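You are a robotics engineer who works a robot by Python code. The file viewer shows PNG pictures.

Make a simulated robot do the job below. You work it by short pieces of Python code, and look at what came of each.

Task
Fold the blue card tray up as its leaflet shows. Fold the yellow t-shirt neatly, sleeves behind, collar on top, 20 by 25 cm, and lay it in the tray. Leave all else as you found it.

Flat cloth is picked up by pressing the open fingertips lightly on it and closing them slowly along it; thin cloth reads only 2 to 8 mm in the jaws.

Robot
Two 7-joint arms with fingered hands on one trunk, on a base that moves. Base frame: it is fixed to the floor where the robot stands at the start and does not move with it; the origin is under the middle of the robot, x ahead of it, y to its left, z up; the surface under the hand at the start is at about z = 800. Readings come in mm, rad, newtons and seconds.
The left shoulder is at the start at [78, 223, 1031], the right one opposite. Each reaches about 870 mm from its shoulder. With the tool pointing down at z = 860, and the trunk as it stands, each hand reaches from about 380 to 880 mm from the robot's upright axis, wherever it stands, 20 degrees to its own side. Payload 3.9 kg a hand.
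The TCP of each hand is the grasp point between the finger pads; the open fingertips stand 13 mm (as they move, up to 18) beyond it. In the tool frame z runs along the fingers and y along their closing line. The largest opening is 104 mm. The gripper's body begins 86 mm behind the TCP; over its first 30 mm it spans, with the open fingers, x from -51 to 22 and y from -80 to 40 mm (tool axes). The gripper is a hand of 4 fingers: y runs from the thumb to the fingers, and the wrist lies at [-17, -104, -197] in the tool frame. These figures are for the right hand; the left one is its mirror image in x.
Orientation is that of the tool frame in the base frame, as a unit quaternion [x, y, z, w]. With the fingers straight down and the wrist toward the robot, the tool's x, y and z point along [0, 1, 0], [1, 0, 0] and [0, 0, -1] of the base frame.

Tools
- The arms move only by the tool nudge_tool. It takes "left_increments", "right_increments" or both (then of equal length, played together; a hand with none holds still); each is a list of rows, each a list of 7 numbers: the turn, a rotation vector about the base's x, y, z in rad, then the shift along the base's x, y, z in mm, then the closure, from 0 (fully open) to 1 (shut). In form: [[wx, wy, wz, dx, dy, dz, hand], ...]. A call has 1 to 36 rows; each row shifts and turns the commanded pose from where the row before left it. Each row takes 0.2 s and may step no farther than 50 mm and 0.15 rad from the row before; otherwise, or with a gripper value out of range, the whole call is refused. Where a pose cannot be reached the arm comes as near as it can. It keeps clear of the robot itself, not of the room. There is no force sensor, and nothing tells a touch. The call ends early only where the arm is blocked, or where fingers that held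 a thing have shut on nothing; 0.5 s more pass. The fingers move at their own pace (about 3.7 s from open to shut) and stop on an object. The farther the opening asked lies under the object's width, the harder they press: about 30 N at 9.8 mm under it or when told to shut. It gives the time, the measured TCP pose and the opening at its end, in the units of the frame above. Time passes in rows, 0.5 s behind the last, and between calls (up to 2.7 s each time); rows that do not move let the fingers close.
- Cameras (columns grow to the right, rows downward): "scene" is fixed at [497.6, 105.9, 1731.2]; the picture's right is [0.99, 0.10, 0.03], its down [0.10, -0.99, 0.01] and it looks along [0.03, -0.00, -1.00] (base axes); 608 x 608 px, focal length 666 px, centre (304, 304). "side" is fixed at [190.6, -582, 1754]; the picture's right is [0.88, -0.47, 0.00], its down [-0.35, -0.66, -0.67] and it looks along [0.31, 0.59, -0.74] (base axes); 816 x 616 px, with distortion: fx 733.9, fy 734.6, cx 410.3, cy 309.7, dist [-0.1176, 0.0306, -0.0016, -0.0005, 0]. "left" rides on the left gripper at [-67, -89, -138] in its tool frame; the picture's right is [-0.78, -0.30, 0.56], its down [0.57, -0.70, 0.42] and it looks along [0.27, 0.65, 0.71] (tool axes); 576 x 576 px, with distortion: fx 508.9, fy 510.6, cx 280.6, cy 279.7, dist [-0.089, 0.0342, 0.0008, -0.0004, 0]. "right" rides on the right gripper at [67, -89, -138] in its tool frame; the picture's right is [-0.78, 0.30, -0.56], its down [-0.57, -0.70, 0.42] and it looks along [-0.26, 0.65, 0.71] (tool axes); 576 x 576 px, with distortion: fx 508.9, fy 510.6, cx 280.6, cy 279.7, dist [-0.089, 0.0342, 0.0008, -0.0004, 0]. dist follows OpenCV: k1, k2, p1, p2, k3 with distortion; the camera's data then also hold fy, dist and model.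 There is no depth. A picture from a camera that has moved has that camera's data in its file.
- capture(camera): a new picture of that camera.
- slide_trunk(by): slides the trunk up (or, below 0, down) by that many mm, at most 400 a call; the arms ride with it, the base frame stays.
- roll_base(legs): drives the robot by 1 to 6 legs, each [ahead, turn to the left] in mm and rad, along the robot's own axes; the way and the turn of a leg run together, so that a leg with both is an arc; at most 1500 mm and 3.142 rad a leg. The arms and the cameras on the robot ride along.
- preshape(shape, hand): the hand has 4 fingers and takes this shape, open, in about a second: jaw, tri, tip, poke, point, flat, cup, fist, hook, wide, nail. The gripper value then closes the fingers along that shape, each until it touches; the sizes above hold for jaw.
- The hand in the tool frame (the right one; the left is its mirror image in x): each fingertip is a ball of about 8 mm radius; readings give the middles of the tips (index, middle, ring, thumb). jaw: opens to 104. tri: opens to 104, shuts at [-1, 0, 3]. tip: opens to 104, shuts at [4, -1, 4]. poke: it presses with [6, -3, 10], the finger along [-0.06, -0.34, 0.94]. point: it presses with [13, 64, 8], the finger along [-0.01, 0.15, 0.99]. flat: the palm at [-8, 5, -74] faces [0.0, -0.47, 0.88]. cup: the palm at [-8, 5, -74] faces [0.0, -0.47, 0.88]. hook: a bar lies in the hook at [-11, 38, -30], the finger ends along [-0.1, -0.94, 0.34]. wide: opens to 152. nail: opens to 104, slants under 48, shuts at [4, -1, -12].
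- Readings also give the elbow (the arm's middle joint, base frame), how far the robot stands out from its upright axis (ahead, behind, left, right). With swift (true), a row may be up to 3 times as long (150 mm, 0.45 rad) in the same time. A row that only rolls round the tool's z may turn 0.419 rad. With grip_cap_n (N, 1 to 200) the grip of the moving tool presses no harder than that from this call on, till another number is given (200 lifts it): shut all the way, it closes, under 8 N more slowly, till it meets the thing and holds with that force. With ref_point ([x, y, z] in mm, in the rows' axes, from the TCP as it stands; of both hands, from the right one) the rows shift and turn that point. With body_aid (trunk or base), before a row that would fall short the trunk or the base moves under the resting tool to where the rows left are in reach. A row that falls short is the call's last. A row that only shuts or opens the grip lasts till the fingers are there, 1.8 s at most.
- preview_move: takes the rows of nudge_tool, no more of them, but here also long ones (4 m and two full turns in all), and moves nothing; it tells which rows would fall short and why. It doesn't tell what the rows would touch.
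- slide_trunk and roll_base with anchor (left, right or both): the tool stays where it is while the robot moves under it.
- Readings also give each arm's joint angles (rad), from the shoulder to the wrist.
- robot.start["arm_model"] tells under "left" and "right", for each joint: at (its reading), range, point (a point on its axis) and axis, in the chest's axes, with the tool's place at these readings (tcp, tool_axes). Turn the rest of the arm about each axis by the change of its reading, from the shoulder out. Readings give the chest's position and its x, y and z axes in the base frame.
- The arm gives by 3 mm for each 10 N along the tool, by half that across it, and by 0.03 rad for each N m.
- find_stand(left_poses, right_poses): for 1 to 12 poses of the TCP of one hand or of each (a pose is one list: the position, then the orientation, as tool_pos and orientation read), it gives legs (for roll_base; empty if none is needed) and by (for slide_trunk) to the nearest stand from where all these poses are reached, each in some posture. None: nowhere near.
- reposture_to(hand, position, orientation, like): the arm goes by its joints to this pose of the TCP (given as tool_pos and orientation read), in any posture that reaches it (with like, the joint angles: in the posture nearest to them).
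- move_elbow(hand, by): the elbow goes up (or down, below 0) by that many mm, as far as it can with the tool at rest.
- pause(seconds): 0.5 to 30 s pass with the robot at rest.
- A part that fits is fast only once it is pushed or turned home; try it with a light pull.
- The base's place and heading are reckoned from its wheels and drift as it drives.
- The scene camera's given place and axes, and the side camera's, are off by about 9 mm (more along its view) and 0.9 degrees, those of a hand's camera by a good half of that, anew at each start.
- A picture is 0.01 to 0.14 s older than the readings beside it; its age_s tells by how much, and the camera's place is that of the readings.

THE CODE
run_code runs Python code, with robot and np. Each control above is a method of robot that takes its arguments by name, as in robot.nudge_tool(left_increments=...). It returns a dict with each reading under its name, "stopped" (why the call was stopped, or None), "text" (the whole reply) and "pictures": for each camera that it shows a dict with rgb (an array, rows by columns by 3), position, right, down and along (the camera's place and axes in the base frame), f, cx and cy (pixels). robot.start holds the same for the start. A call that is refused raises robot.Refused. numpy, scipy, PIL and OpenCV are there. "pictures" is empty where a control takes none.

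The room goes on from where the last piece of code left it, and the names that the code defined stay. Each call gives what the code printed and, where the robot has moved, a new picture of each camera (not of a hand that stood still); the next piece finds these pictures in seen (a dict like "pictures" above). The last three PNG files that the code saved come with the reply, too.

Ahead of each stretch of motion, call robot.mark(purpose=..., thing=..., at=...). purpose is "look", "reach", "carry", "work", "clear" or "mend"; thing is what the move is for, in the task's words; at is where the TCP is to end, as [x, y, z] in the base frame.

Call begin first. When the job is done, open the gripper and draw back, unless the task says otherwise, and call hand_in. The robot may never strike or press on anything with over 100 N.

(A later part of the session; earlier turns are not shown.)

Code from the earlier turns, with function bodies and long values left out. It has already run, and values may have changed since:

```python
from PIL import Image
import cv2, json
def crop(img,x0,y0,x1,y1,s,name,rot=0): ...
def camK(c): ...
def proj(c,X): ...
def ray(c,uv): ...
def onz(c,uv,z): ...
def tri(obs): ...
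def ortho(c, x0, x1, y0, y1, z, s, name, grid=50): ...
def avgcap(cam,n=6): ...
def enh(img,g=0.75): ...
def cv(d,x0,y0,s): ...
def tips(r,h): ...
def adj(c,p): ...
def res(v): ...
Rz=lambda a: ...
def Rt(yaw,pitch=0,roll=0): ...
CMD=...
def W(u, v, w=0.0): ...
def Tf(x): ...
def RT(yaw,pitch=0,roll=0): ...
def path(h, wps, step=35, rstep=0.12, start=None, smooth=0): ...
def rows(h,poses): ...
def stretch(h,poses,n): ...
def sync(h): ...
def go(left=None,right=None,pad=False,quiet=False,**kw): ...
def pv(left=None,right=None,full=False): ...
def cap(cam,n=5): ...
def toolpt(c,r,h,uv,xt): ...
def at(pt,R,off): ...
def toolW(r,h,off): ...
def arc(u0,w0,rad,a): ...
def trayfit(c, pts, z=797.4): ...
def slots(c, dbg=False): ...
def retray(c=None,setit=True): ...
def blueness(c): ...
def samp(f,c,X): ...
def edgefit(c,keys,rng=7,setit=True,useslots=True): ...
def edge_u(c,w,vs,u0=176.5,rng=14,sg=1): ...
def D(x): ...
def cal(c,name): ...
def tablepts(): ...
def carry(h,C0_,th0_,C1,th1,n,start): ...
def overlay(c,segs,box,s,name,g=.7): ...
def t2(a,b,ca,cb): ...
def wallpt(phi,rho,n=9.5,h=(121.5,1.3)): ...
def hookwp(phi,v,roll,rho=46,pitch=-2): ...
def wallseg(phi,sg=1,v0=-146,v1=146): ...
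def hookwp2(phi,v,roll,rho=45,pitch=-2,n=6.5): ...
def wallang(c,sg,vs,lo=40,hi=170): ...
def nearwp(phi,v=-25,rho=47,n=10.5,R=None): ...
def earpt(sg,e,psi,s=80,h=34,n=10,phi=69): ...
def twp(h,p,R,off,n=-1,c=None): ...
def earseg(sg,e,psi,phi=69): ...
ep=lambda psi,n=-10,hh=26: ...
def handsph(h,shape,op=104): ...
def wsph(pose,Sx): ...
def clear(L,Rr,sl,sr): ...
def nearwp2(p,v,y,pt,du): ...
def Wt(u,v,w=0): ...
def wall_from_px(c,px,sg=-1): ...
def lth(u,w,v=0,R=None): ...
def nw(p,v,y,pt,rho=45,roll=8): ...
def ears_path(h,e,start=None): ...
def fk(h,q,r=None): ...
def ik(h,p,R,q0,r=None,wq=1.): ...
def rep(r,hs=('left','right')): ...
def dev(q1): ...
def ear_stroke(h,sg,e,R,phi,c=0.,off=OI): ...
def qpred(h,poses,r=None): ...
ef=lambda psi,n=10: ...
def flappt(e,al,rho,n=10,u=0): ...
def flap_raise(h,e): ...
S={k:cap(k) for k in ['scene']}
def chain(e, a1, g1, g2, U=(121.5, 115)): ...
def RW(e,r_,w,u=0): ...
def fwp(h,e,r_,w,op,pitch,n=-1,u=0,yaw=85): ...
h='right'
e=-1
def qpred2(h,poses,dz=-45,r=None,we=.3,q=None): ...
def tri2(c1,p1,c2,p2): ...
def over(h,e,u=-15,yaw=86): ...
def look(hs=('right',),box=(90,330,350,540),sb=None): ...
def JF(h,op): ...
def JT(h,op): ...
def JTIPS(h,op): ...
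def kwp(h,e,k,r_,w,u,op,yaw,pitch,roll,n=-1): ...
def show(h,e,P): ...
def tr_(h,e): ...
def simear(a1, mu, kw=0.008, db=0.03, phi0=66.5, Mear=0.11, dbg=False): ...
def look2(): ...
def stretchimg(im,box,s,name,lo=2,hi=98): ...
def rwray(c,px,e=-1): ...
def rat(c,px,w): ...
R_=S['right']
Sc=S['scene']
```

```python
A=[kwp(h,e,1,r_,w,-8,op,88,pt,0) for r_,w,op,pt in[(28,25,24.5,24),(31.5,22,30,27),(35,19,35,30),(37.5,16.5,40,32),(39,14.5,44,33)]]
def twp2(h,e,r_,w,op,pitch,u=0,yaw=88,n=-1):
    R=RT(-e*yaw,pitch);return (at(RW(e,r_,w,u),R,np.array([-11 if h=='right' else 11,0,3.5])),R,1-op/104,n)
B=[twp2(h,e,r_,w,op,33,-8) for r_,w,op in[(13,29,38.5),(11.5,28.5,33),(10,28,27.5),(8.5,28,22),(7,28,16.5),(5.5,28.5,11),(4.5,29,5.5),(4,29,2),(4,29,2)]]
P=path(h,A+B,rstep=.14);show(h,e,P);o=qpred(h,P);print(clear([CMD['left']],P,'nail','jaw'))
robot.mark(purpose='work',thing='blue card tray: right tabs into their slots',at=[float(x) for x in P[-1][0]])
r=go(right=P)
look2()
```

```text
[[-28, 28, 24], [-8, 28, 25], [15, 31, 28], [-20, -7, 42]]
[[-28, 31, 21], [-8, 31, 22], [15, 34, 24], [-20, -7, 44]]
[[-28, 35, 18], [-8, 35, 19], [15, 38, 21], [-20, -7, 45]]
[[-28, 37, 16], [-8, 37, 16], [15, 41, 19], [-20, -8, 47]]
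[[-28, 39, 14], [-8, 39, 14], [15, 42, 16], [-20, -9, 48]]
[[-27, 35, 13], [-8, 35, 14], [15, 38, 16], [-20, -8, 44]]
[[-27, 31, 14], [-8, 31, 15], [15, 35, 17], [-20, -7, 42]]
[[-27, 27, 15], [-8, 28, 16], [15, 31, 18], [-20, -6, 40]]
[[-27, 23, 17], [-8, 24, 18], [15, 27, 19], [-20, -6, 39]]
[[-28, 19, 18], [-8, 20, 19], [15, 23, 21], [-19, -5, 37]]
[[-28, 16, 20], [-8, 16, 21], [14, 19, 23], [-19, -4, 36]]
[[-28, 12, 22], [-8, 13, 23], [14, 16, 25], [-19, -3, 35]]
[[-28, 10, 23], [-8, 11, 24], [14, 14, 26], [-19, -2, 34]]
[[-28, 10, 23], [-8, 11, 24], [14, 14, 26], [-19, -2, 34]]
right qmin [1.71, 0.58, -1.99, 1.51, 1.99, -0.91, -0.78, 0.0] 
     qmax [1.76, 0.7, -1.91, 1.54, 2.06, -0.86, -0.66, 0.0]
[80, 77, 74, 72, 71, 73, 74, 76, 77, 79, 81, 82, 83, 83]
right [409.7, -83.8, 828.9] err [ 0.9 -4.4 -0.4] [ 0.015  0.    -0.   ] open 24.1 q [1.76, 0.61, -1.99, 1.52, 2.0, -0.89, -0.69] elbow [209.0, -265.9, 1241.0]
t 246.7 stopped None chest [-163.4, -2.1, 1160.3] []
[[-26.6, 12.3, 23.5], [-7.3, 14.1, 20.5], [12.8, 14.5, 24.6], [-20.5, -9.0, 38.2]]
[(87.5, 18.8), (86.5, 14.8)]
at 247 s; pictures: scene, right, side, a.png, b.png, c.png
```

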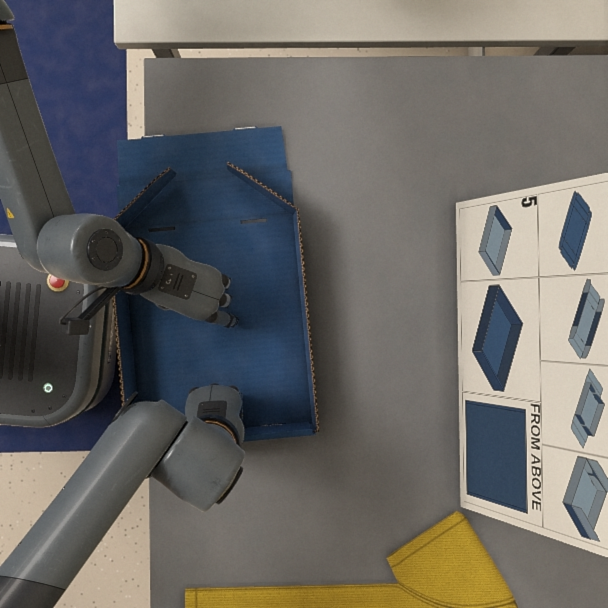

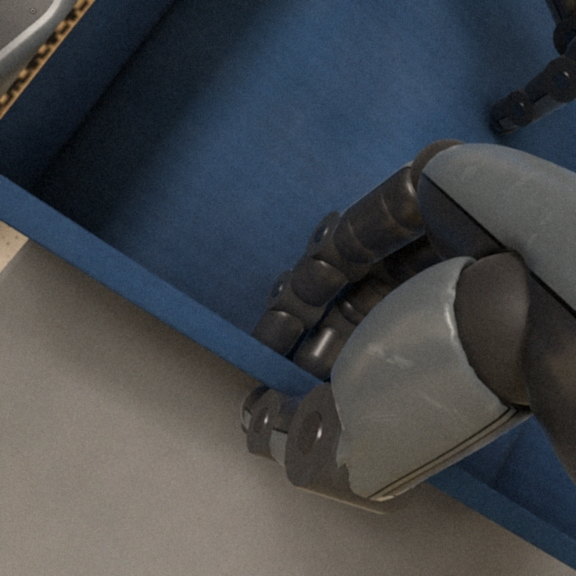

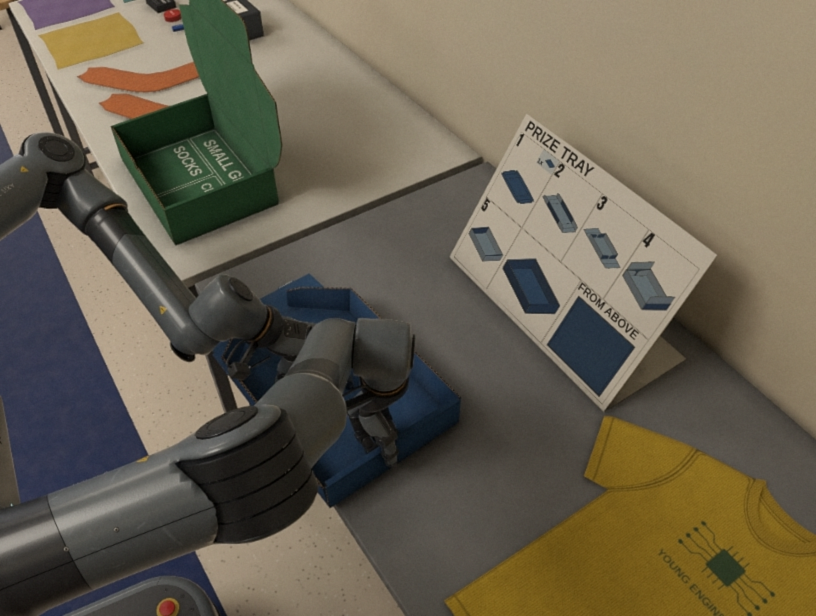

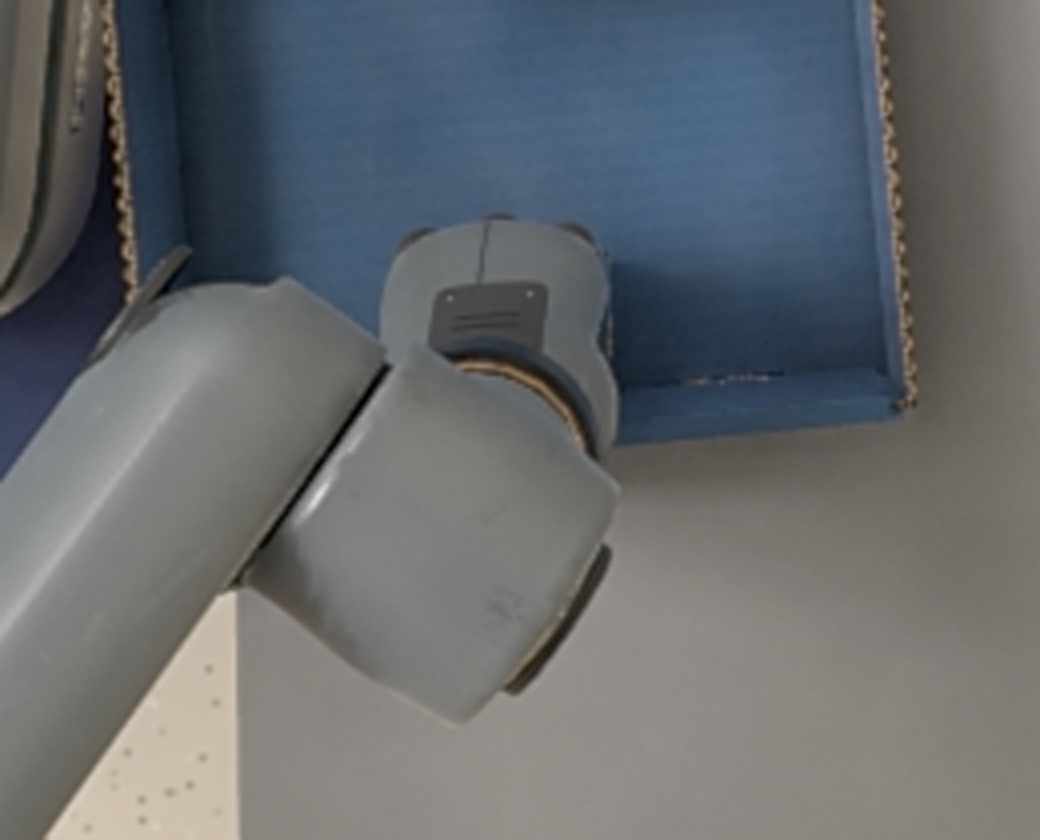

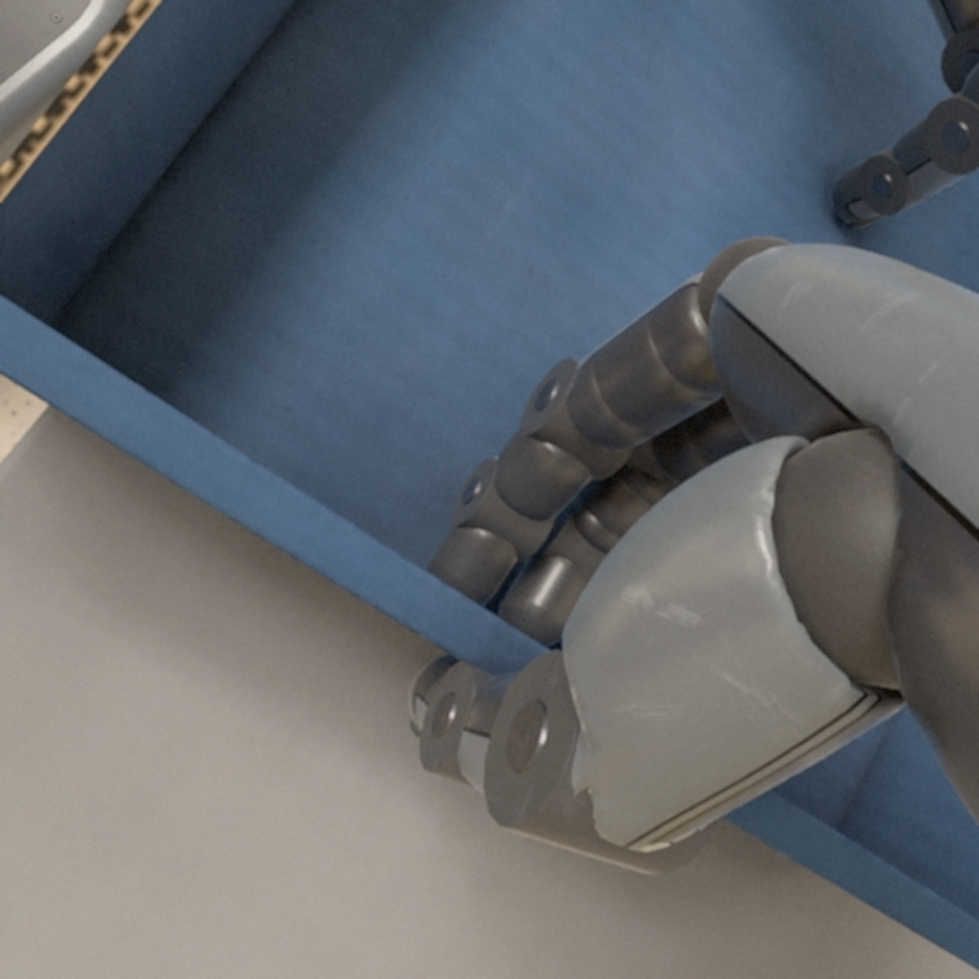

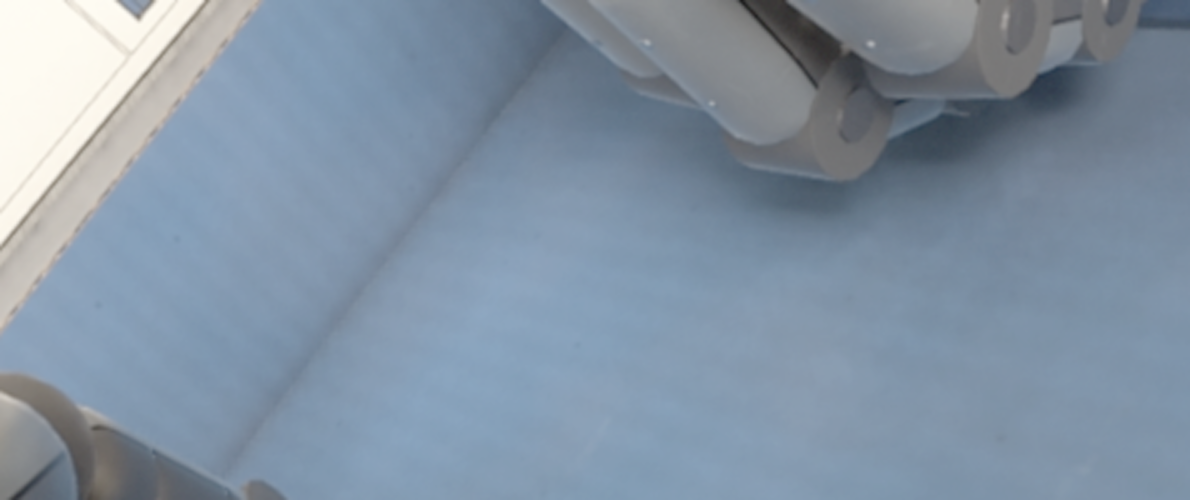

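```python
print(r['text'])
S['scene']=cap('scene',20);S['side']=cap('side',12)
stretchimg(S['scene']['rgb'],(235,400,330,450),11,'a.png',2,97)
stretchimg(S['side']['rgb'],(390,370,480,460),10,'b.png',2,97)
print(np.round(rat(S['right'],(60/1.7,333/1.7),60),2),np.round(rat(S['right'],(60/1.7,412/1.7),60),2))
```

```text
clock: 246.7
left_tool_pos: [376.7, 103.7, 808.7]
left_orientation: [0.79, 0.613, 0.005, 0.009]
left_opening: 85.9
left_shape: nail
left_fingertips: [[-11.0, 48.4, 4.7], [11.2, -2.9, -45.3], [30.2, -6.9, -54.0], [-0.1, -58.5, 0.5]]
left_joint angles: [0.979, 1.119, -1.504, 2.087, 0.407, -0.915, 1.4]
left_elbow: [111.2, 436.9, 1110.0]
right_tool_pos: [409.7, -83.8, 828.9]
right_orientation: [-0.066, 0.959, -0.276, 0.02]
right_opening: 24.1
right_shape: jaw
right_fingertips: [[8.2, 12.9, 1.3], [-11.1, 16.6, 2.6], [-31.1, 15.4, -1.5], [1.3, -12.8, 0.1]]
right_joint angles: [1.756, 0.614, -1.99, 1.522, 1.995, -0.892, -0.691]
right_elbow: [209.0, -265.9, 1241.0]
right joints allow a turn about the tool's z of: [0.524, -1.047]
trunk travel left (down, up): [-613.0, 327.0]
robot x, y, heading: [-159.7, -1.0, -0.003]
stands out: [630.0, 240.0, 510.0, 340.0]
chest position: [-163.4, -2.1, 1160.3]
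chest axes: [[1.0, -0.0042, 0.0024], [0.0042, 1.0, 0.0018], [-0.0024, -0.0017, 1.0]]
[10.6  -0.05] [1.32 0.02]
at 250 s; pictures: a.png, b.png
```

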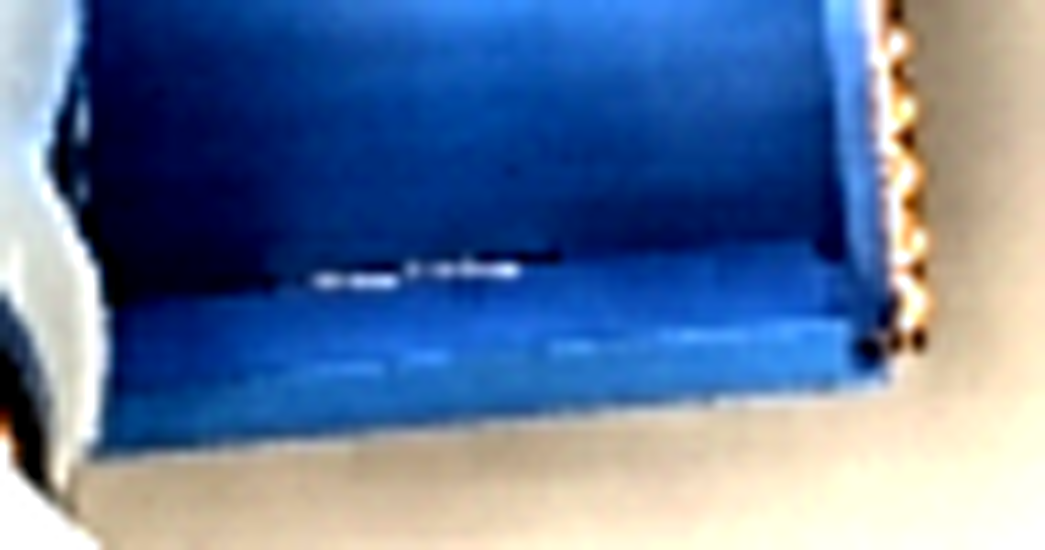

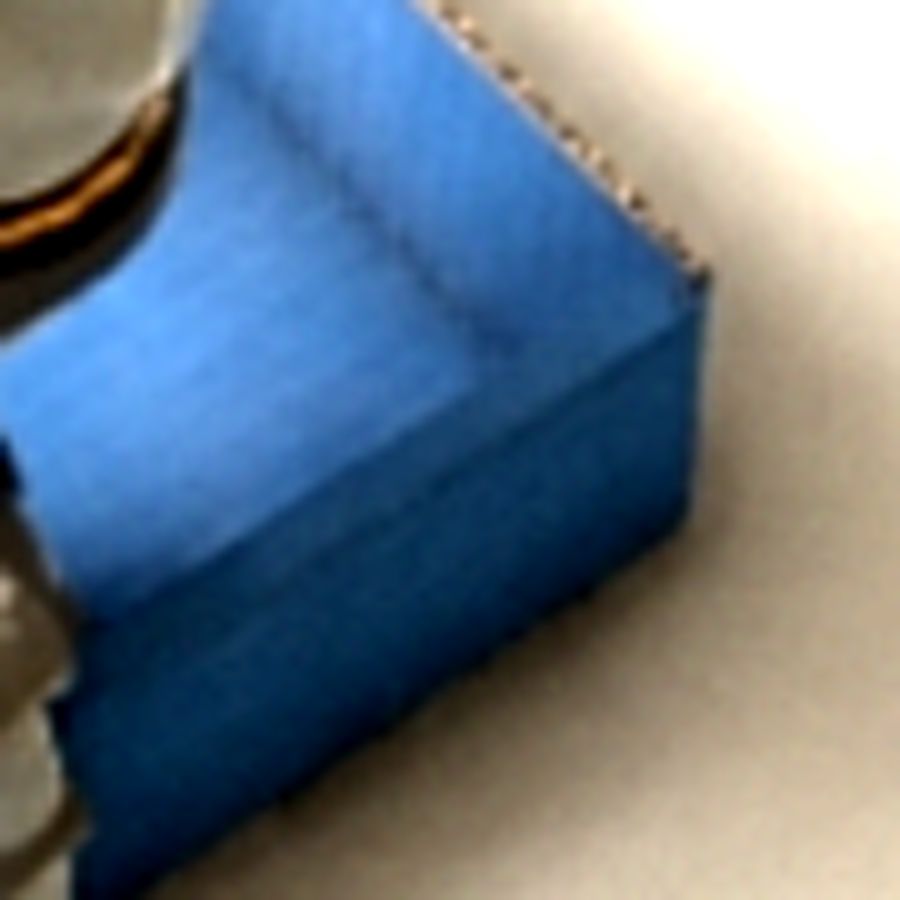

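```python
S['left']=cap('left',15);im0=S['left']['rgb'].copy();sc0=S['scene']['rgb'].copy()
P=path(h,[twp2(h,e,r_,w,2,33,-8) for r_,w in[(3,26),(2,23),(1.5,20.5)]],rstep=.14)
robot.mark(purpose='work',thing='blue card tray: right tabs into their slots',at=[float(x) for x in P[-1][0]])
r=go(right=P);tr_(h,e)
S['left']=cap('left',15);S['scene']=cap('scene',20);S['right']=cap('right')
stretchimg(np.hstack([im0[:50,496:],S['left']['rgb'][:50,496:]]),(0,0,160,50),7,'a.png')
stretchimg(np.vstack([sc0[410:445,235:330],S['scene']['rgb'][410:445,235:330]]),(0,0,95,70),11,'b.png',2,97)
```

```text
right [409.7, -83.0, 827.9] err [ 0.4 -1.1  7.1] [ 0.022 -0.006  0.004] open 24.1 q [1.75, 0.61, -1.99, 1.52, 1.99, -0.89, -0.7] elbow [209.0, -267.1, 1238.1]
t 253.2 stopped None chest [-165.1, -1.7, 1160.2] []
[[-26.8, 13.3, 21.9], [-7.0, 14.4, 21.7], [13.5, 14.3, 25.1], [-19.0, -8.6, 37.1]]
at 254 s; pictures: scene, side, a.png, b.png
```

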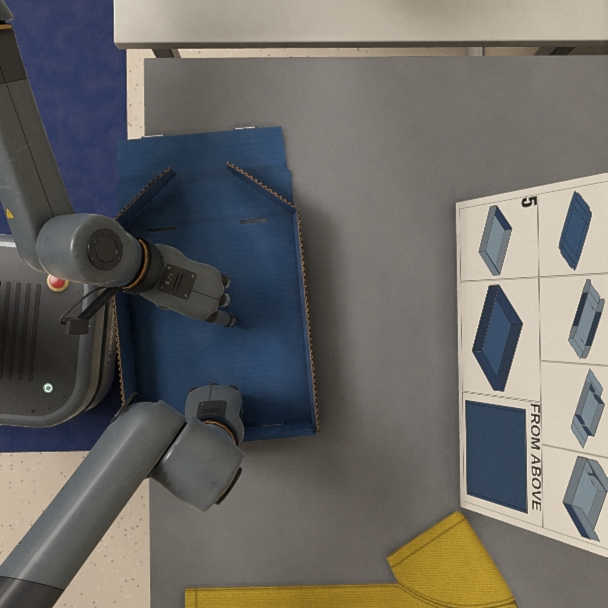

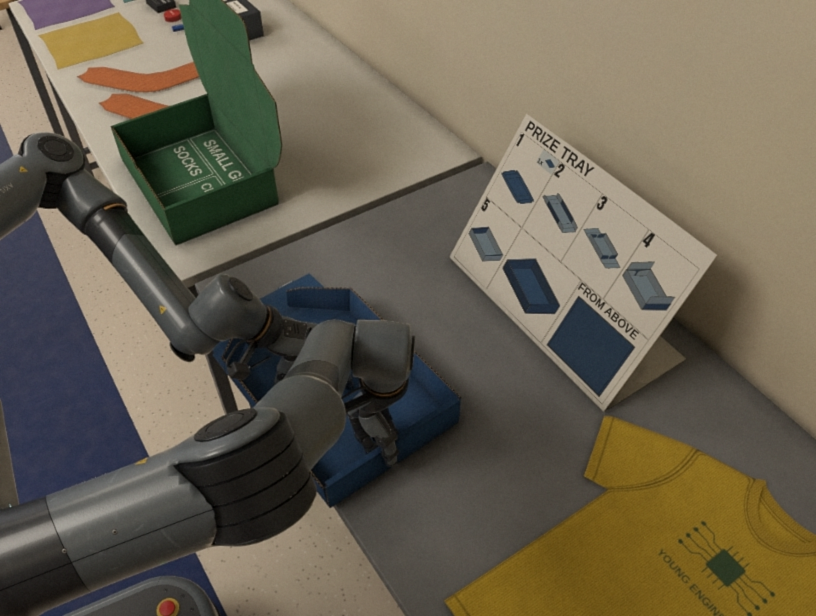

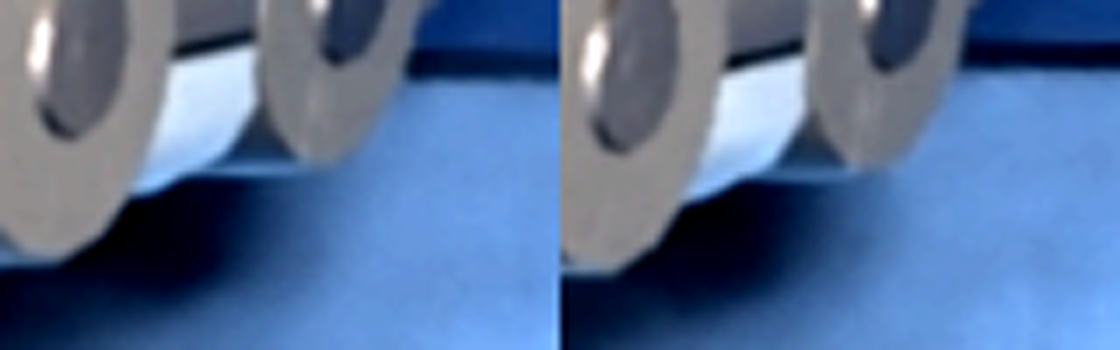

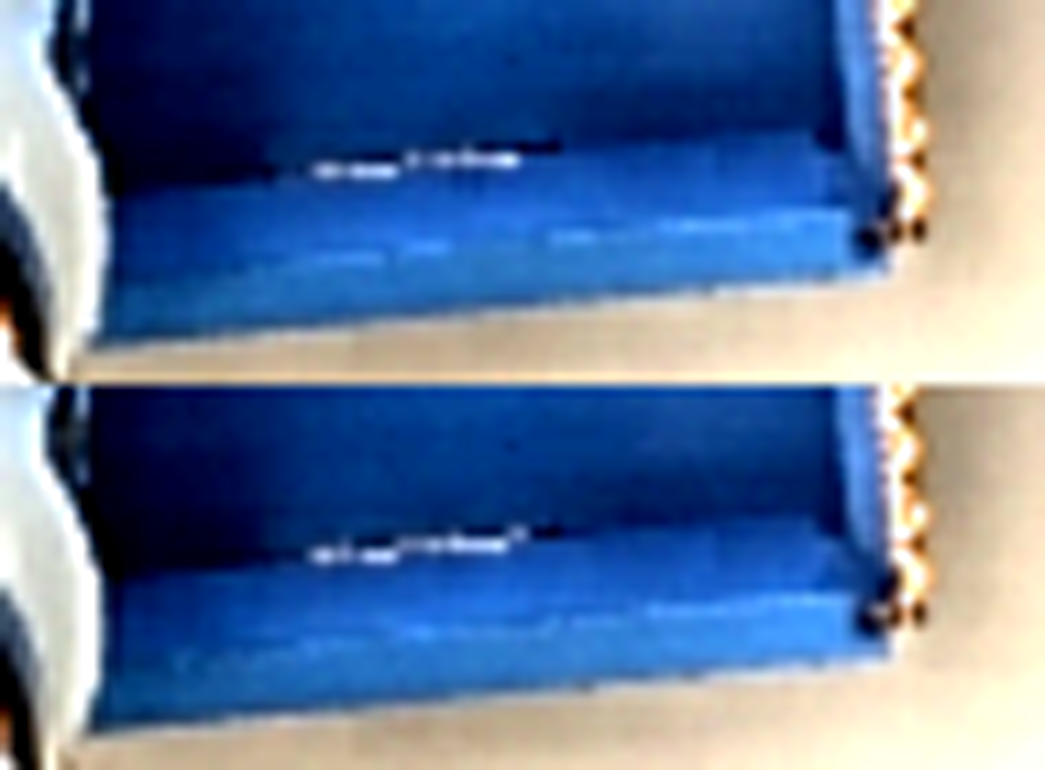

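```python
P=path(h,[twp2(h,e,r_,w,op,pt,-8) for r_,w,op,pt in[(3,27,10,33),(3,29,18,33),(3,31,26,32),(3,33,32,31),(3,35,38,30),(3,37,44,29),(3,39,48,28)]],rstep=.14)
robot.mark(purpose='clear',thing='blue card tray: right end',at=[float(x) for x in P[-1][0]])
r=go(right=P);tr_(h,e)
S['left']=cap('left',15);S['scene']=cap('scene',20);S['right']=cap('right')
stretchimg(S['left']['rgb'],(276,0,576,90),4,'a.png')
stretchimg(np.vstack([sc0[410:445,235:330],S['scene']['rgb'][410:445,235:330]]),(0,0,95,70),11,'b.png',2,97)
```

```text
right [409.0, -80.0, 838.9] err [-0.   0.7 -0.6] [-0.001  0.     0.004] open 45.7 q [1.74, 0.67, -1.94, 1.54, 2.02, -0.89, -0.74] elbow [206.1, -283.0, 1241.0]
t 255.9 stopped None chest [-162.7, -0.6, 1159.9] []
[[-27.6, 31.4, 23.9], [-7.1, 31.4, 24.2], [13.7, 32.9, 26.7], [-19.5, -23.8, 54.0]]
at 257 s; pictures: scene, right, side, a.png, b.png
```

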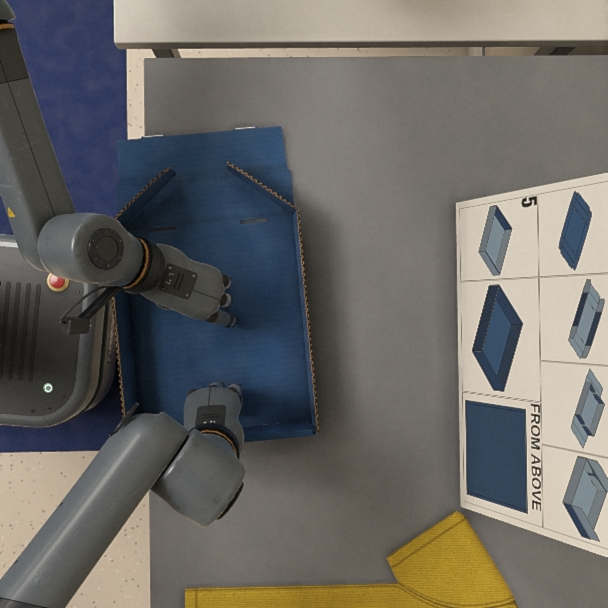

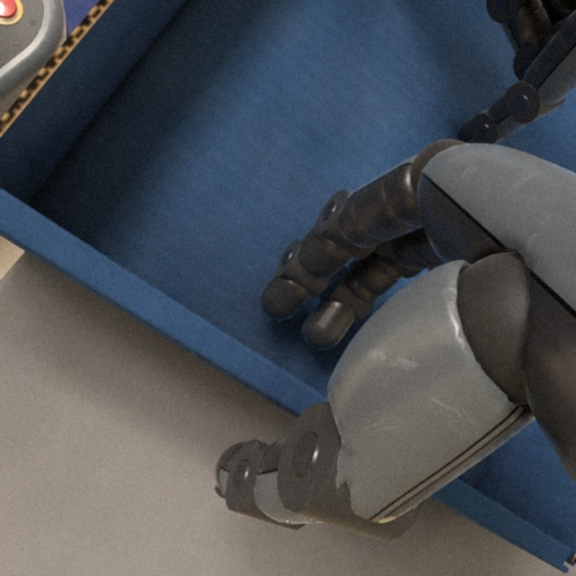

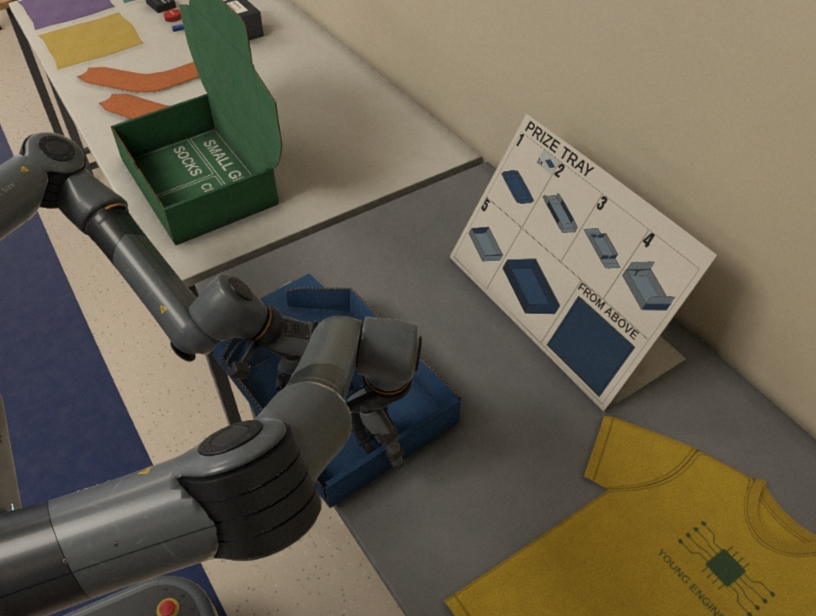

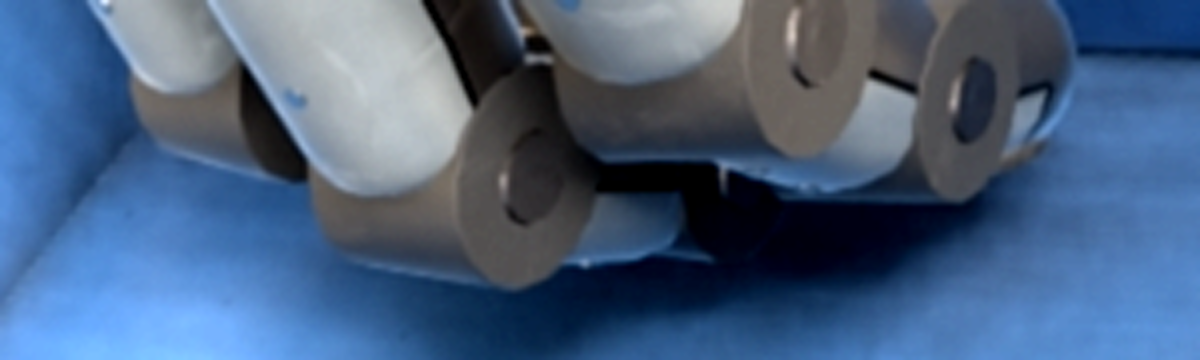

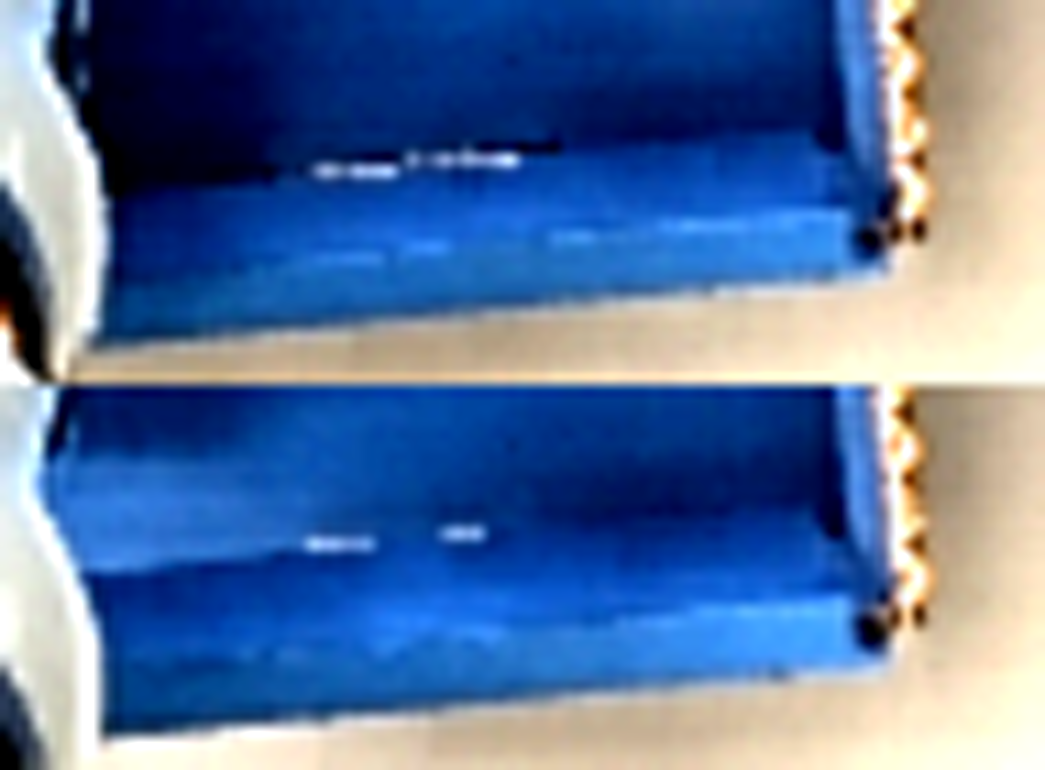

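```python
A=[kwp(h,e,1,r_,w,u,op,88,pt,rl) for r_,w,u,op,pt,rl in[(32,45,-5,53,23,0),(30,66,-2,58,17,1),(20,78,0,63,11,2),(7,76,0,68,6,3)]]
P=path(h,A,rstep=.14);show(h,e,P);o=qpred(h,P)
robot.mark(purpose='work',thing='blue card tray: press the right end top down',at=[float(x) for x in P[-1][0]])
r=go(right=P);tr_(h,e)
S['left']=cap('left',15);S['scene']=cap('scene',20);S['right']=cap('right');S['side']=cap('side')
im1=S['left']['rgb'].copy()
stretchimg(S['left']['rgb'],(276,0,576,60),4,'a.png',2,99.5)
stretchimg(S['scene']['rgb'],(115,400,335,470),5,'b.png',2,97)
print(np.round(rat(S['right'],(100,300),60),2))
```

```text
[[-25, 32, 44], [-5, 32, 45], [18, 35, 48], [-18, -29, 73]]
[[-22, 30, 65], [-2, 30, 66], [21, 32, 69], [-15, -38, 89]]
[[-20, 20, 77], [0, 20, 78], [23, 22, 81], [-13, -55, 95]]
[[-20, 7, 76], [0, 7, 76], [23, 9, 78], [-13, -74, 87]]
right qmin [1.57, 0.75, -1.88, 1.45, 2.08, -1.01, -1.15, 0.0] 
     qmax [1.73, 0.92, -1.67, 1.56, 2.34, -0.9, -0.81, 0.0]
right [422.5, -117.4, 882.0] err [-0.2 -0.1 -0.3] [ 0.002 -0.005  0.003] open 66.1 q [1.57, 0.93, -1.67, 1.45, 2.34, -1.01, -1.16] elbow [180.0, -359.0, 1217.9]
t 258.1 stopped None chest [-162.8, -0.7, 1160.0] []
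[[-22.1, 8.5, 76.7], [0.4, 7.3, 76.7], [21.7, 7.3, 78.6], [-14.0, -75.4, 85.7]]
[-27.72  -0.43]
at 259 s; pictures: scene, right, side, a.png, b.png
```

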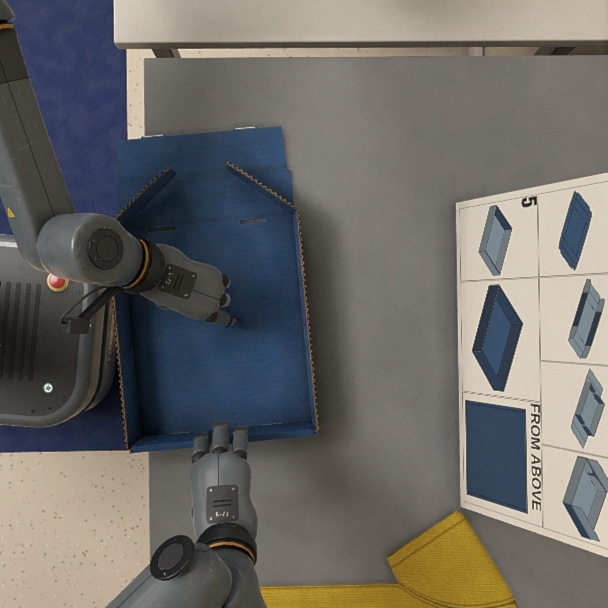

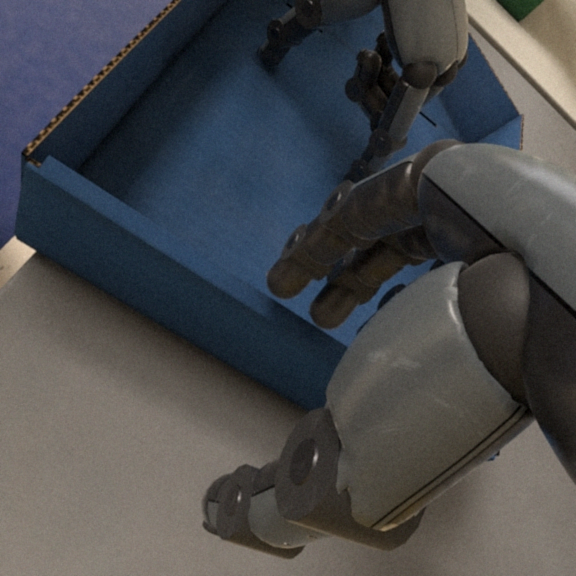

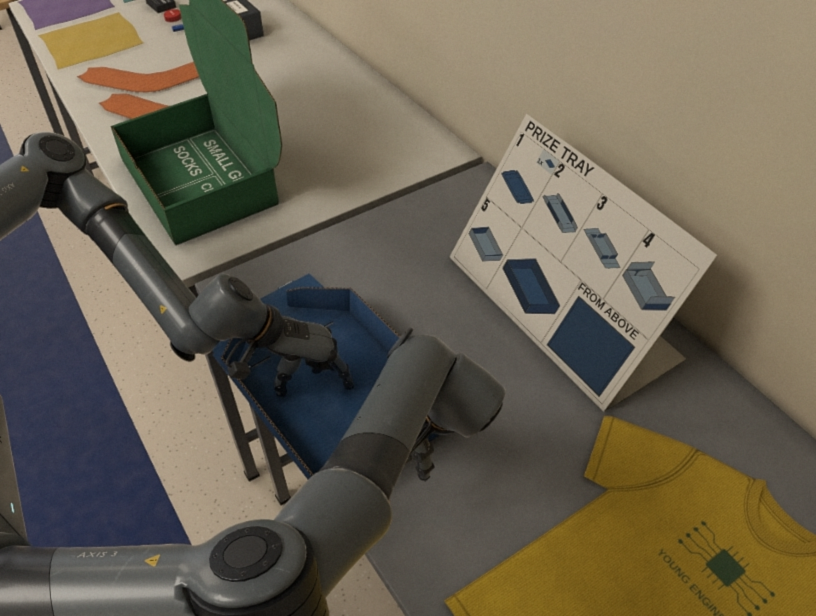

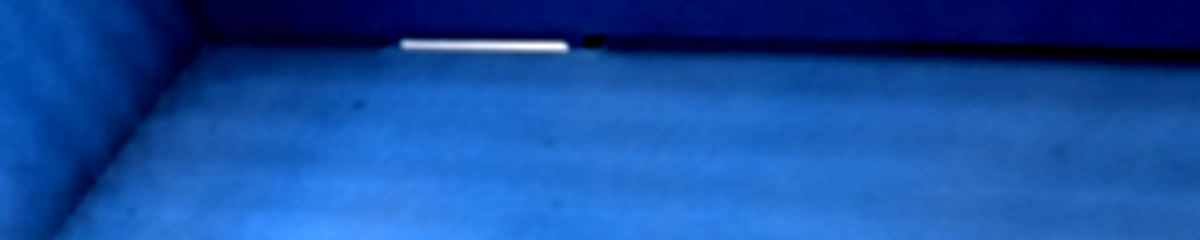

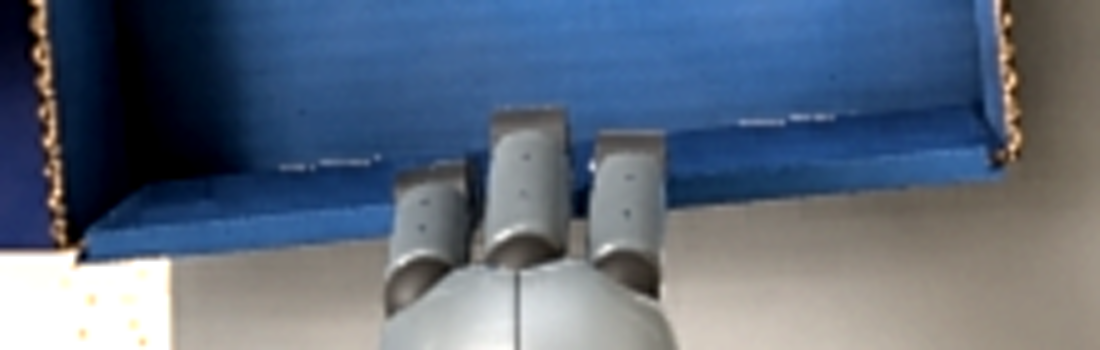

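```python
A=[kwp(h,e,1,r_,w,0,68,88,6,4) for r_,w in[(5.5,70),(4.5,65),(3,60),(2,56)]]
P=path(h,A,rstep=.14)
r=go(right=P);tr_(h,e)
S['left']=cap('left',15);S['scene']=cap('scene',20);S['right']=cap('right')
stretchimg(np.vstack([im1[:40],S['left']['rgb'][:40]]),(276,0,576,80),4,'a.png',2,99.5)
stretchimg(S['scene']['rgb'],(115,400,335,470),5,'b.png',2,97)
```

```text
right [422.4, -118.1, 874.5] err [-1.2  4.1 12.1] [ 0.028 -0.012  0.006] open 66.2 q [1.52, 0.91, -1.65, 1.41, 2.35, -1.02, -1.19] elbow [181.9, -357.9, 1208.2]
t 262.4 stopped None chest [-165.5, -0.1, 1160.2] []
[[-22.4, 8.0, 70.3], [-0.3, 5.9, 70.9], [21.4, 6.8, 71.9], [-13.5, -77.7, 77.0]]
at 263 s; pictures: scene, right, side, a.png, b.png
```

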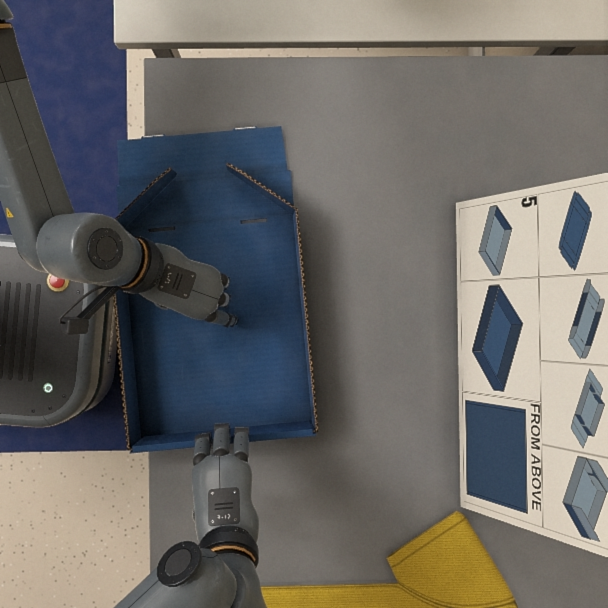

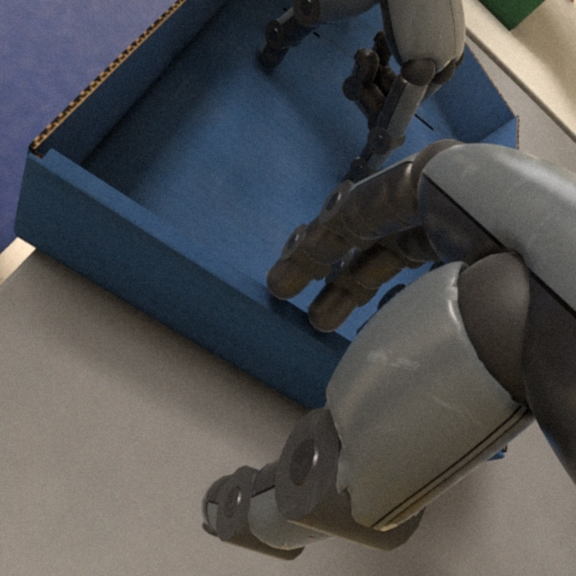

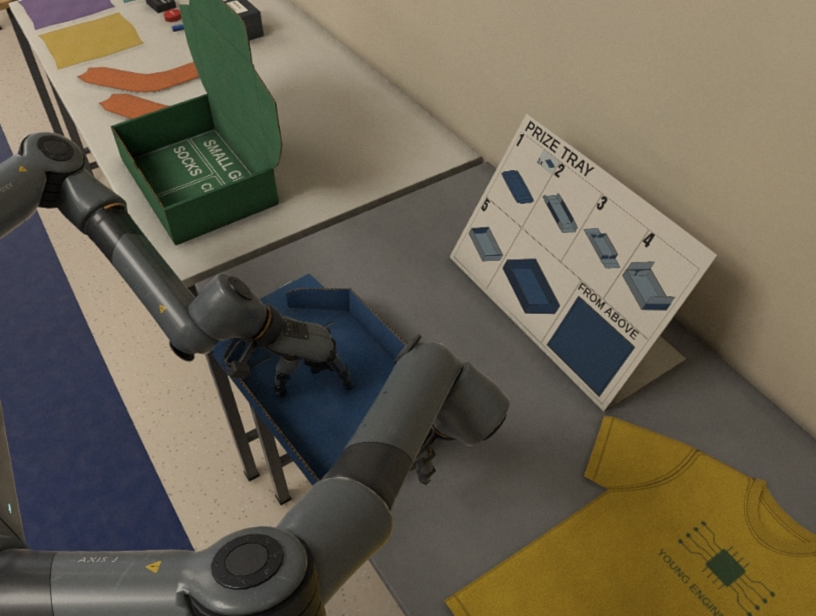

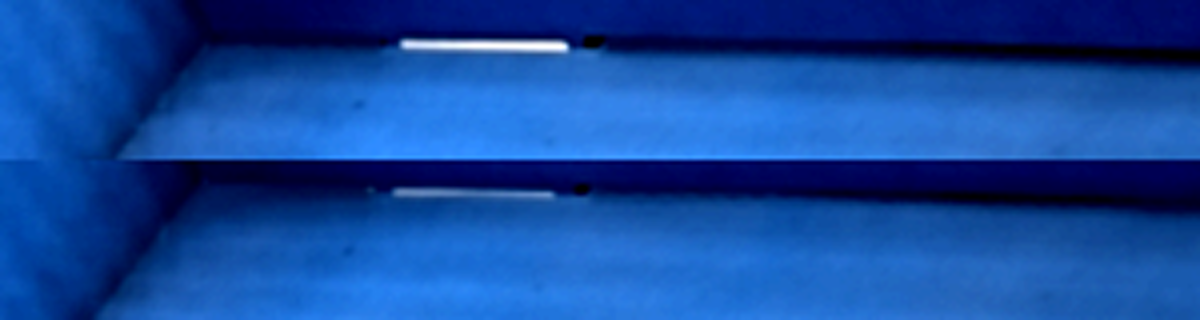

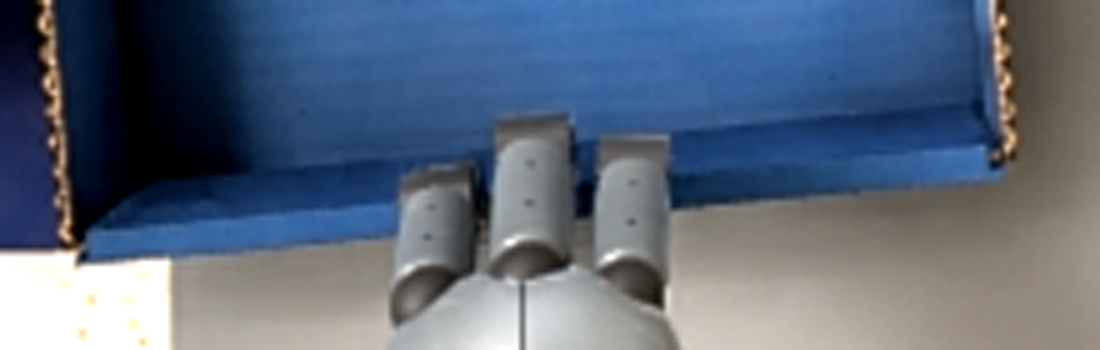

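```python
S['side']=cap('side',9)
edgefit(S['scene'],['L'])
pf,pn=[wallang(S['scene'],sg,np.arange(-100,-20,5))[0] for sg in(1,-1)];print(pf,pn)
segs=[earseg(1,1,53,pf),earseg(-1,1,53,pn)]
overlay(S['scene'],segs,(100,120,320,250),5,'a.png')
overlay(S['side'],segs,(250,265,380,345),8,'b.png')
print('table edge',[Tf(np.array([303-0.0916*(y-98),y,797])).round(0) for y in(-100,60,200,320)])
```

```text
tray [403.5  66.1 797.4] 10.19 d [0.9 1.1] 0.26 {np.str_('s'): (20, 0.5), np.str_('L'): (27, -0.2)}
90.5 86.5
table edge [array([-110., -149.,   -0.]), array([-97.,  11.,  -0.]), array([-84., 151.,  -0.]), array([-74., 271.,  -0.])]
at 266 s; pictures: a.png, b.png
```

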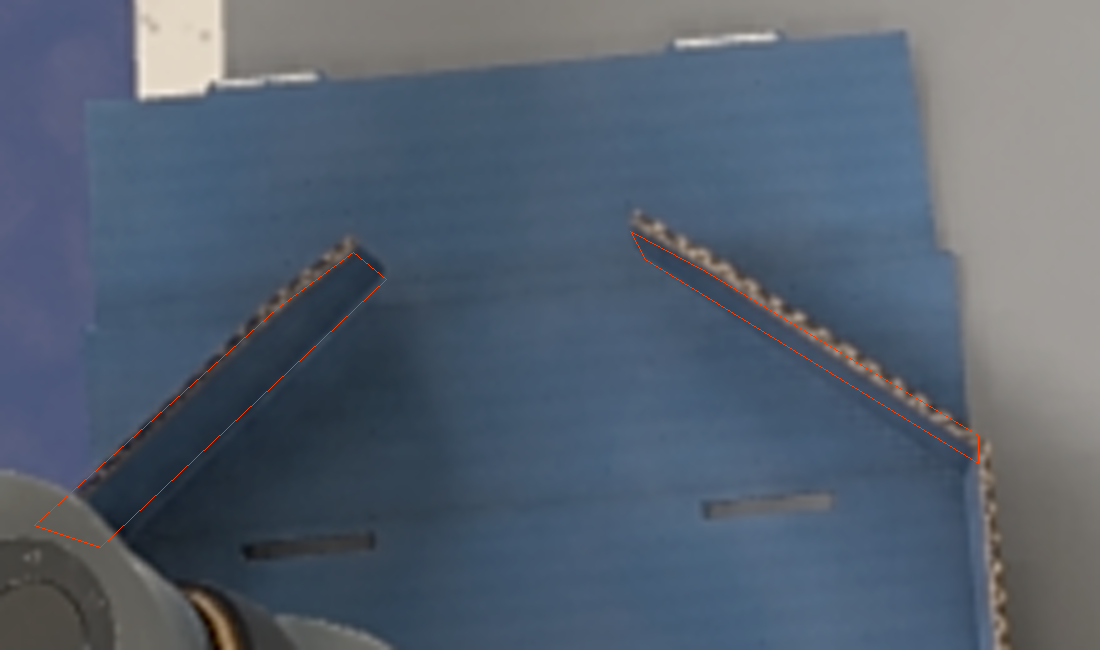

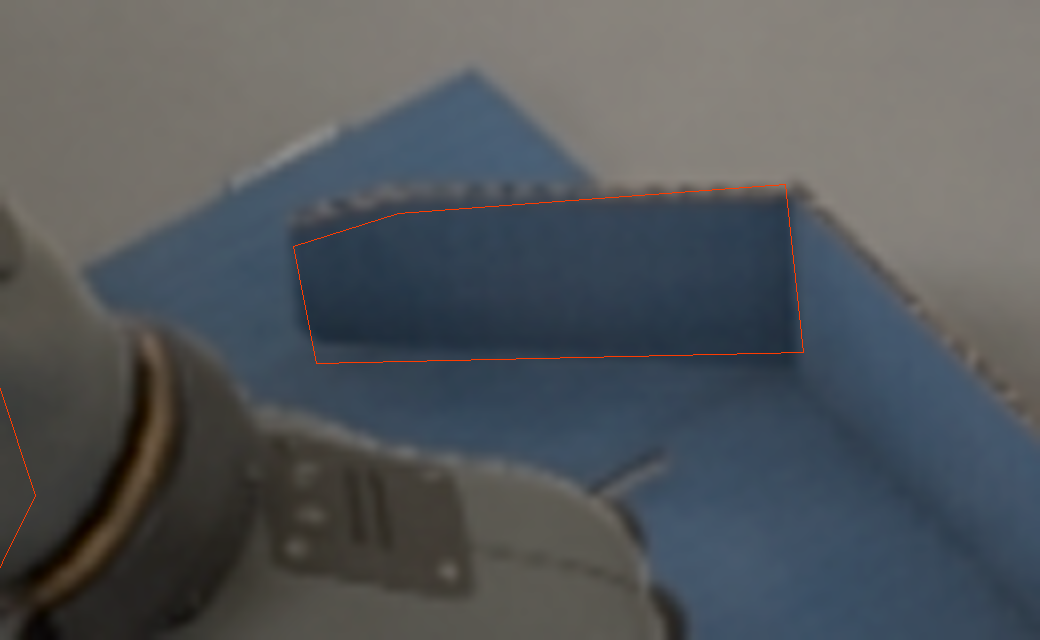

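```python
Rl=RT(5.7,0)
L=path('left',[(W(-12,60,40),RT(-18,0),0,-1),(W(-6,110,82),RT(-8,0),0,-2),(W(0,190,84),RT(3,0),0,-2),(W(0,224,66),Rl,0,-1),(W(0,224,36),Rl,0,-1),
  (W(0,200,34),Rl,0,-1),(W(0,110,33),Rl,0,-4),(W(0,78,33),Rl,0,-2)],rstep=.14)
Rr=path('right',[kwp('right',-1,1,3.5,60.5,0,68,88,6,4)])
o=qpred('left',L);print(len(L),clear(L,Rr,'nail','jaw'));
robot.mark(purpose='work',thing='blue card tray: left ears',at=[float(x) for x in L[-1][0]])
r=go(left=L,right=Rr,pad=True)
for k in ['scene','side','left','right']: S[k]=cap(k)
crop(enh(S['scene']['rgb'],.7),90,110,350,320,4,'a.png')
```

```text
left qmin [0.89, 1.08, -1.47, 2.09, 0.48, -1.3, 1.43, 0.0] 
     qmax [1.05, 1.57, -1.4, 2.28, 0.62, -0.98, 1.77, 0.0]
14 [153, 182, 213, 238, 263, 283, 274, 251, 230, 209, 189, 169, 155, 142]
left [390.7, 142.6, 830.2] err [ 1.  -0.3 -0.2] [-0.004  0.001  0.001] open 99.7 q [1.0, 1.08, -1.44, 2.09, 0.51, -1.3, 1.77] elbow [122.0, 427.0, 1111.0]
right [425.4, -117.1, 875.2] err [0.5 2.3 8.3] [ 0.024 -0.01   0.007] open 66.6 q [1.54, 0.9, -1.66, 1.4, 2.36, -1.02, -1.2] elbow [182.9, -355.0, 1210.9]
t 269.7 stopped None chest [-163.4, -0.4, 1160.8] []
at 270 s; pictures: scene, left, side, a.png
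```

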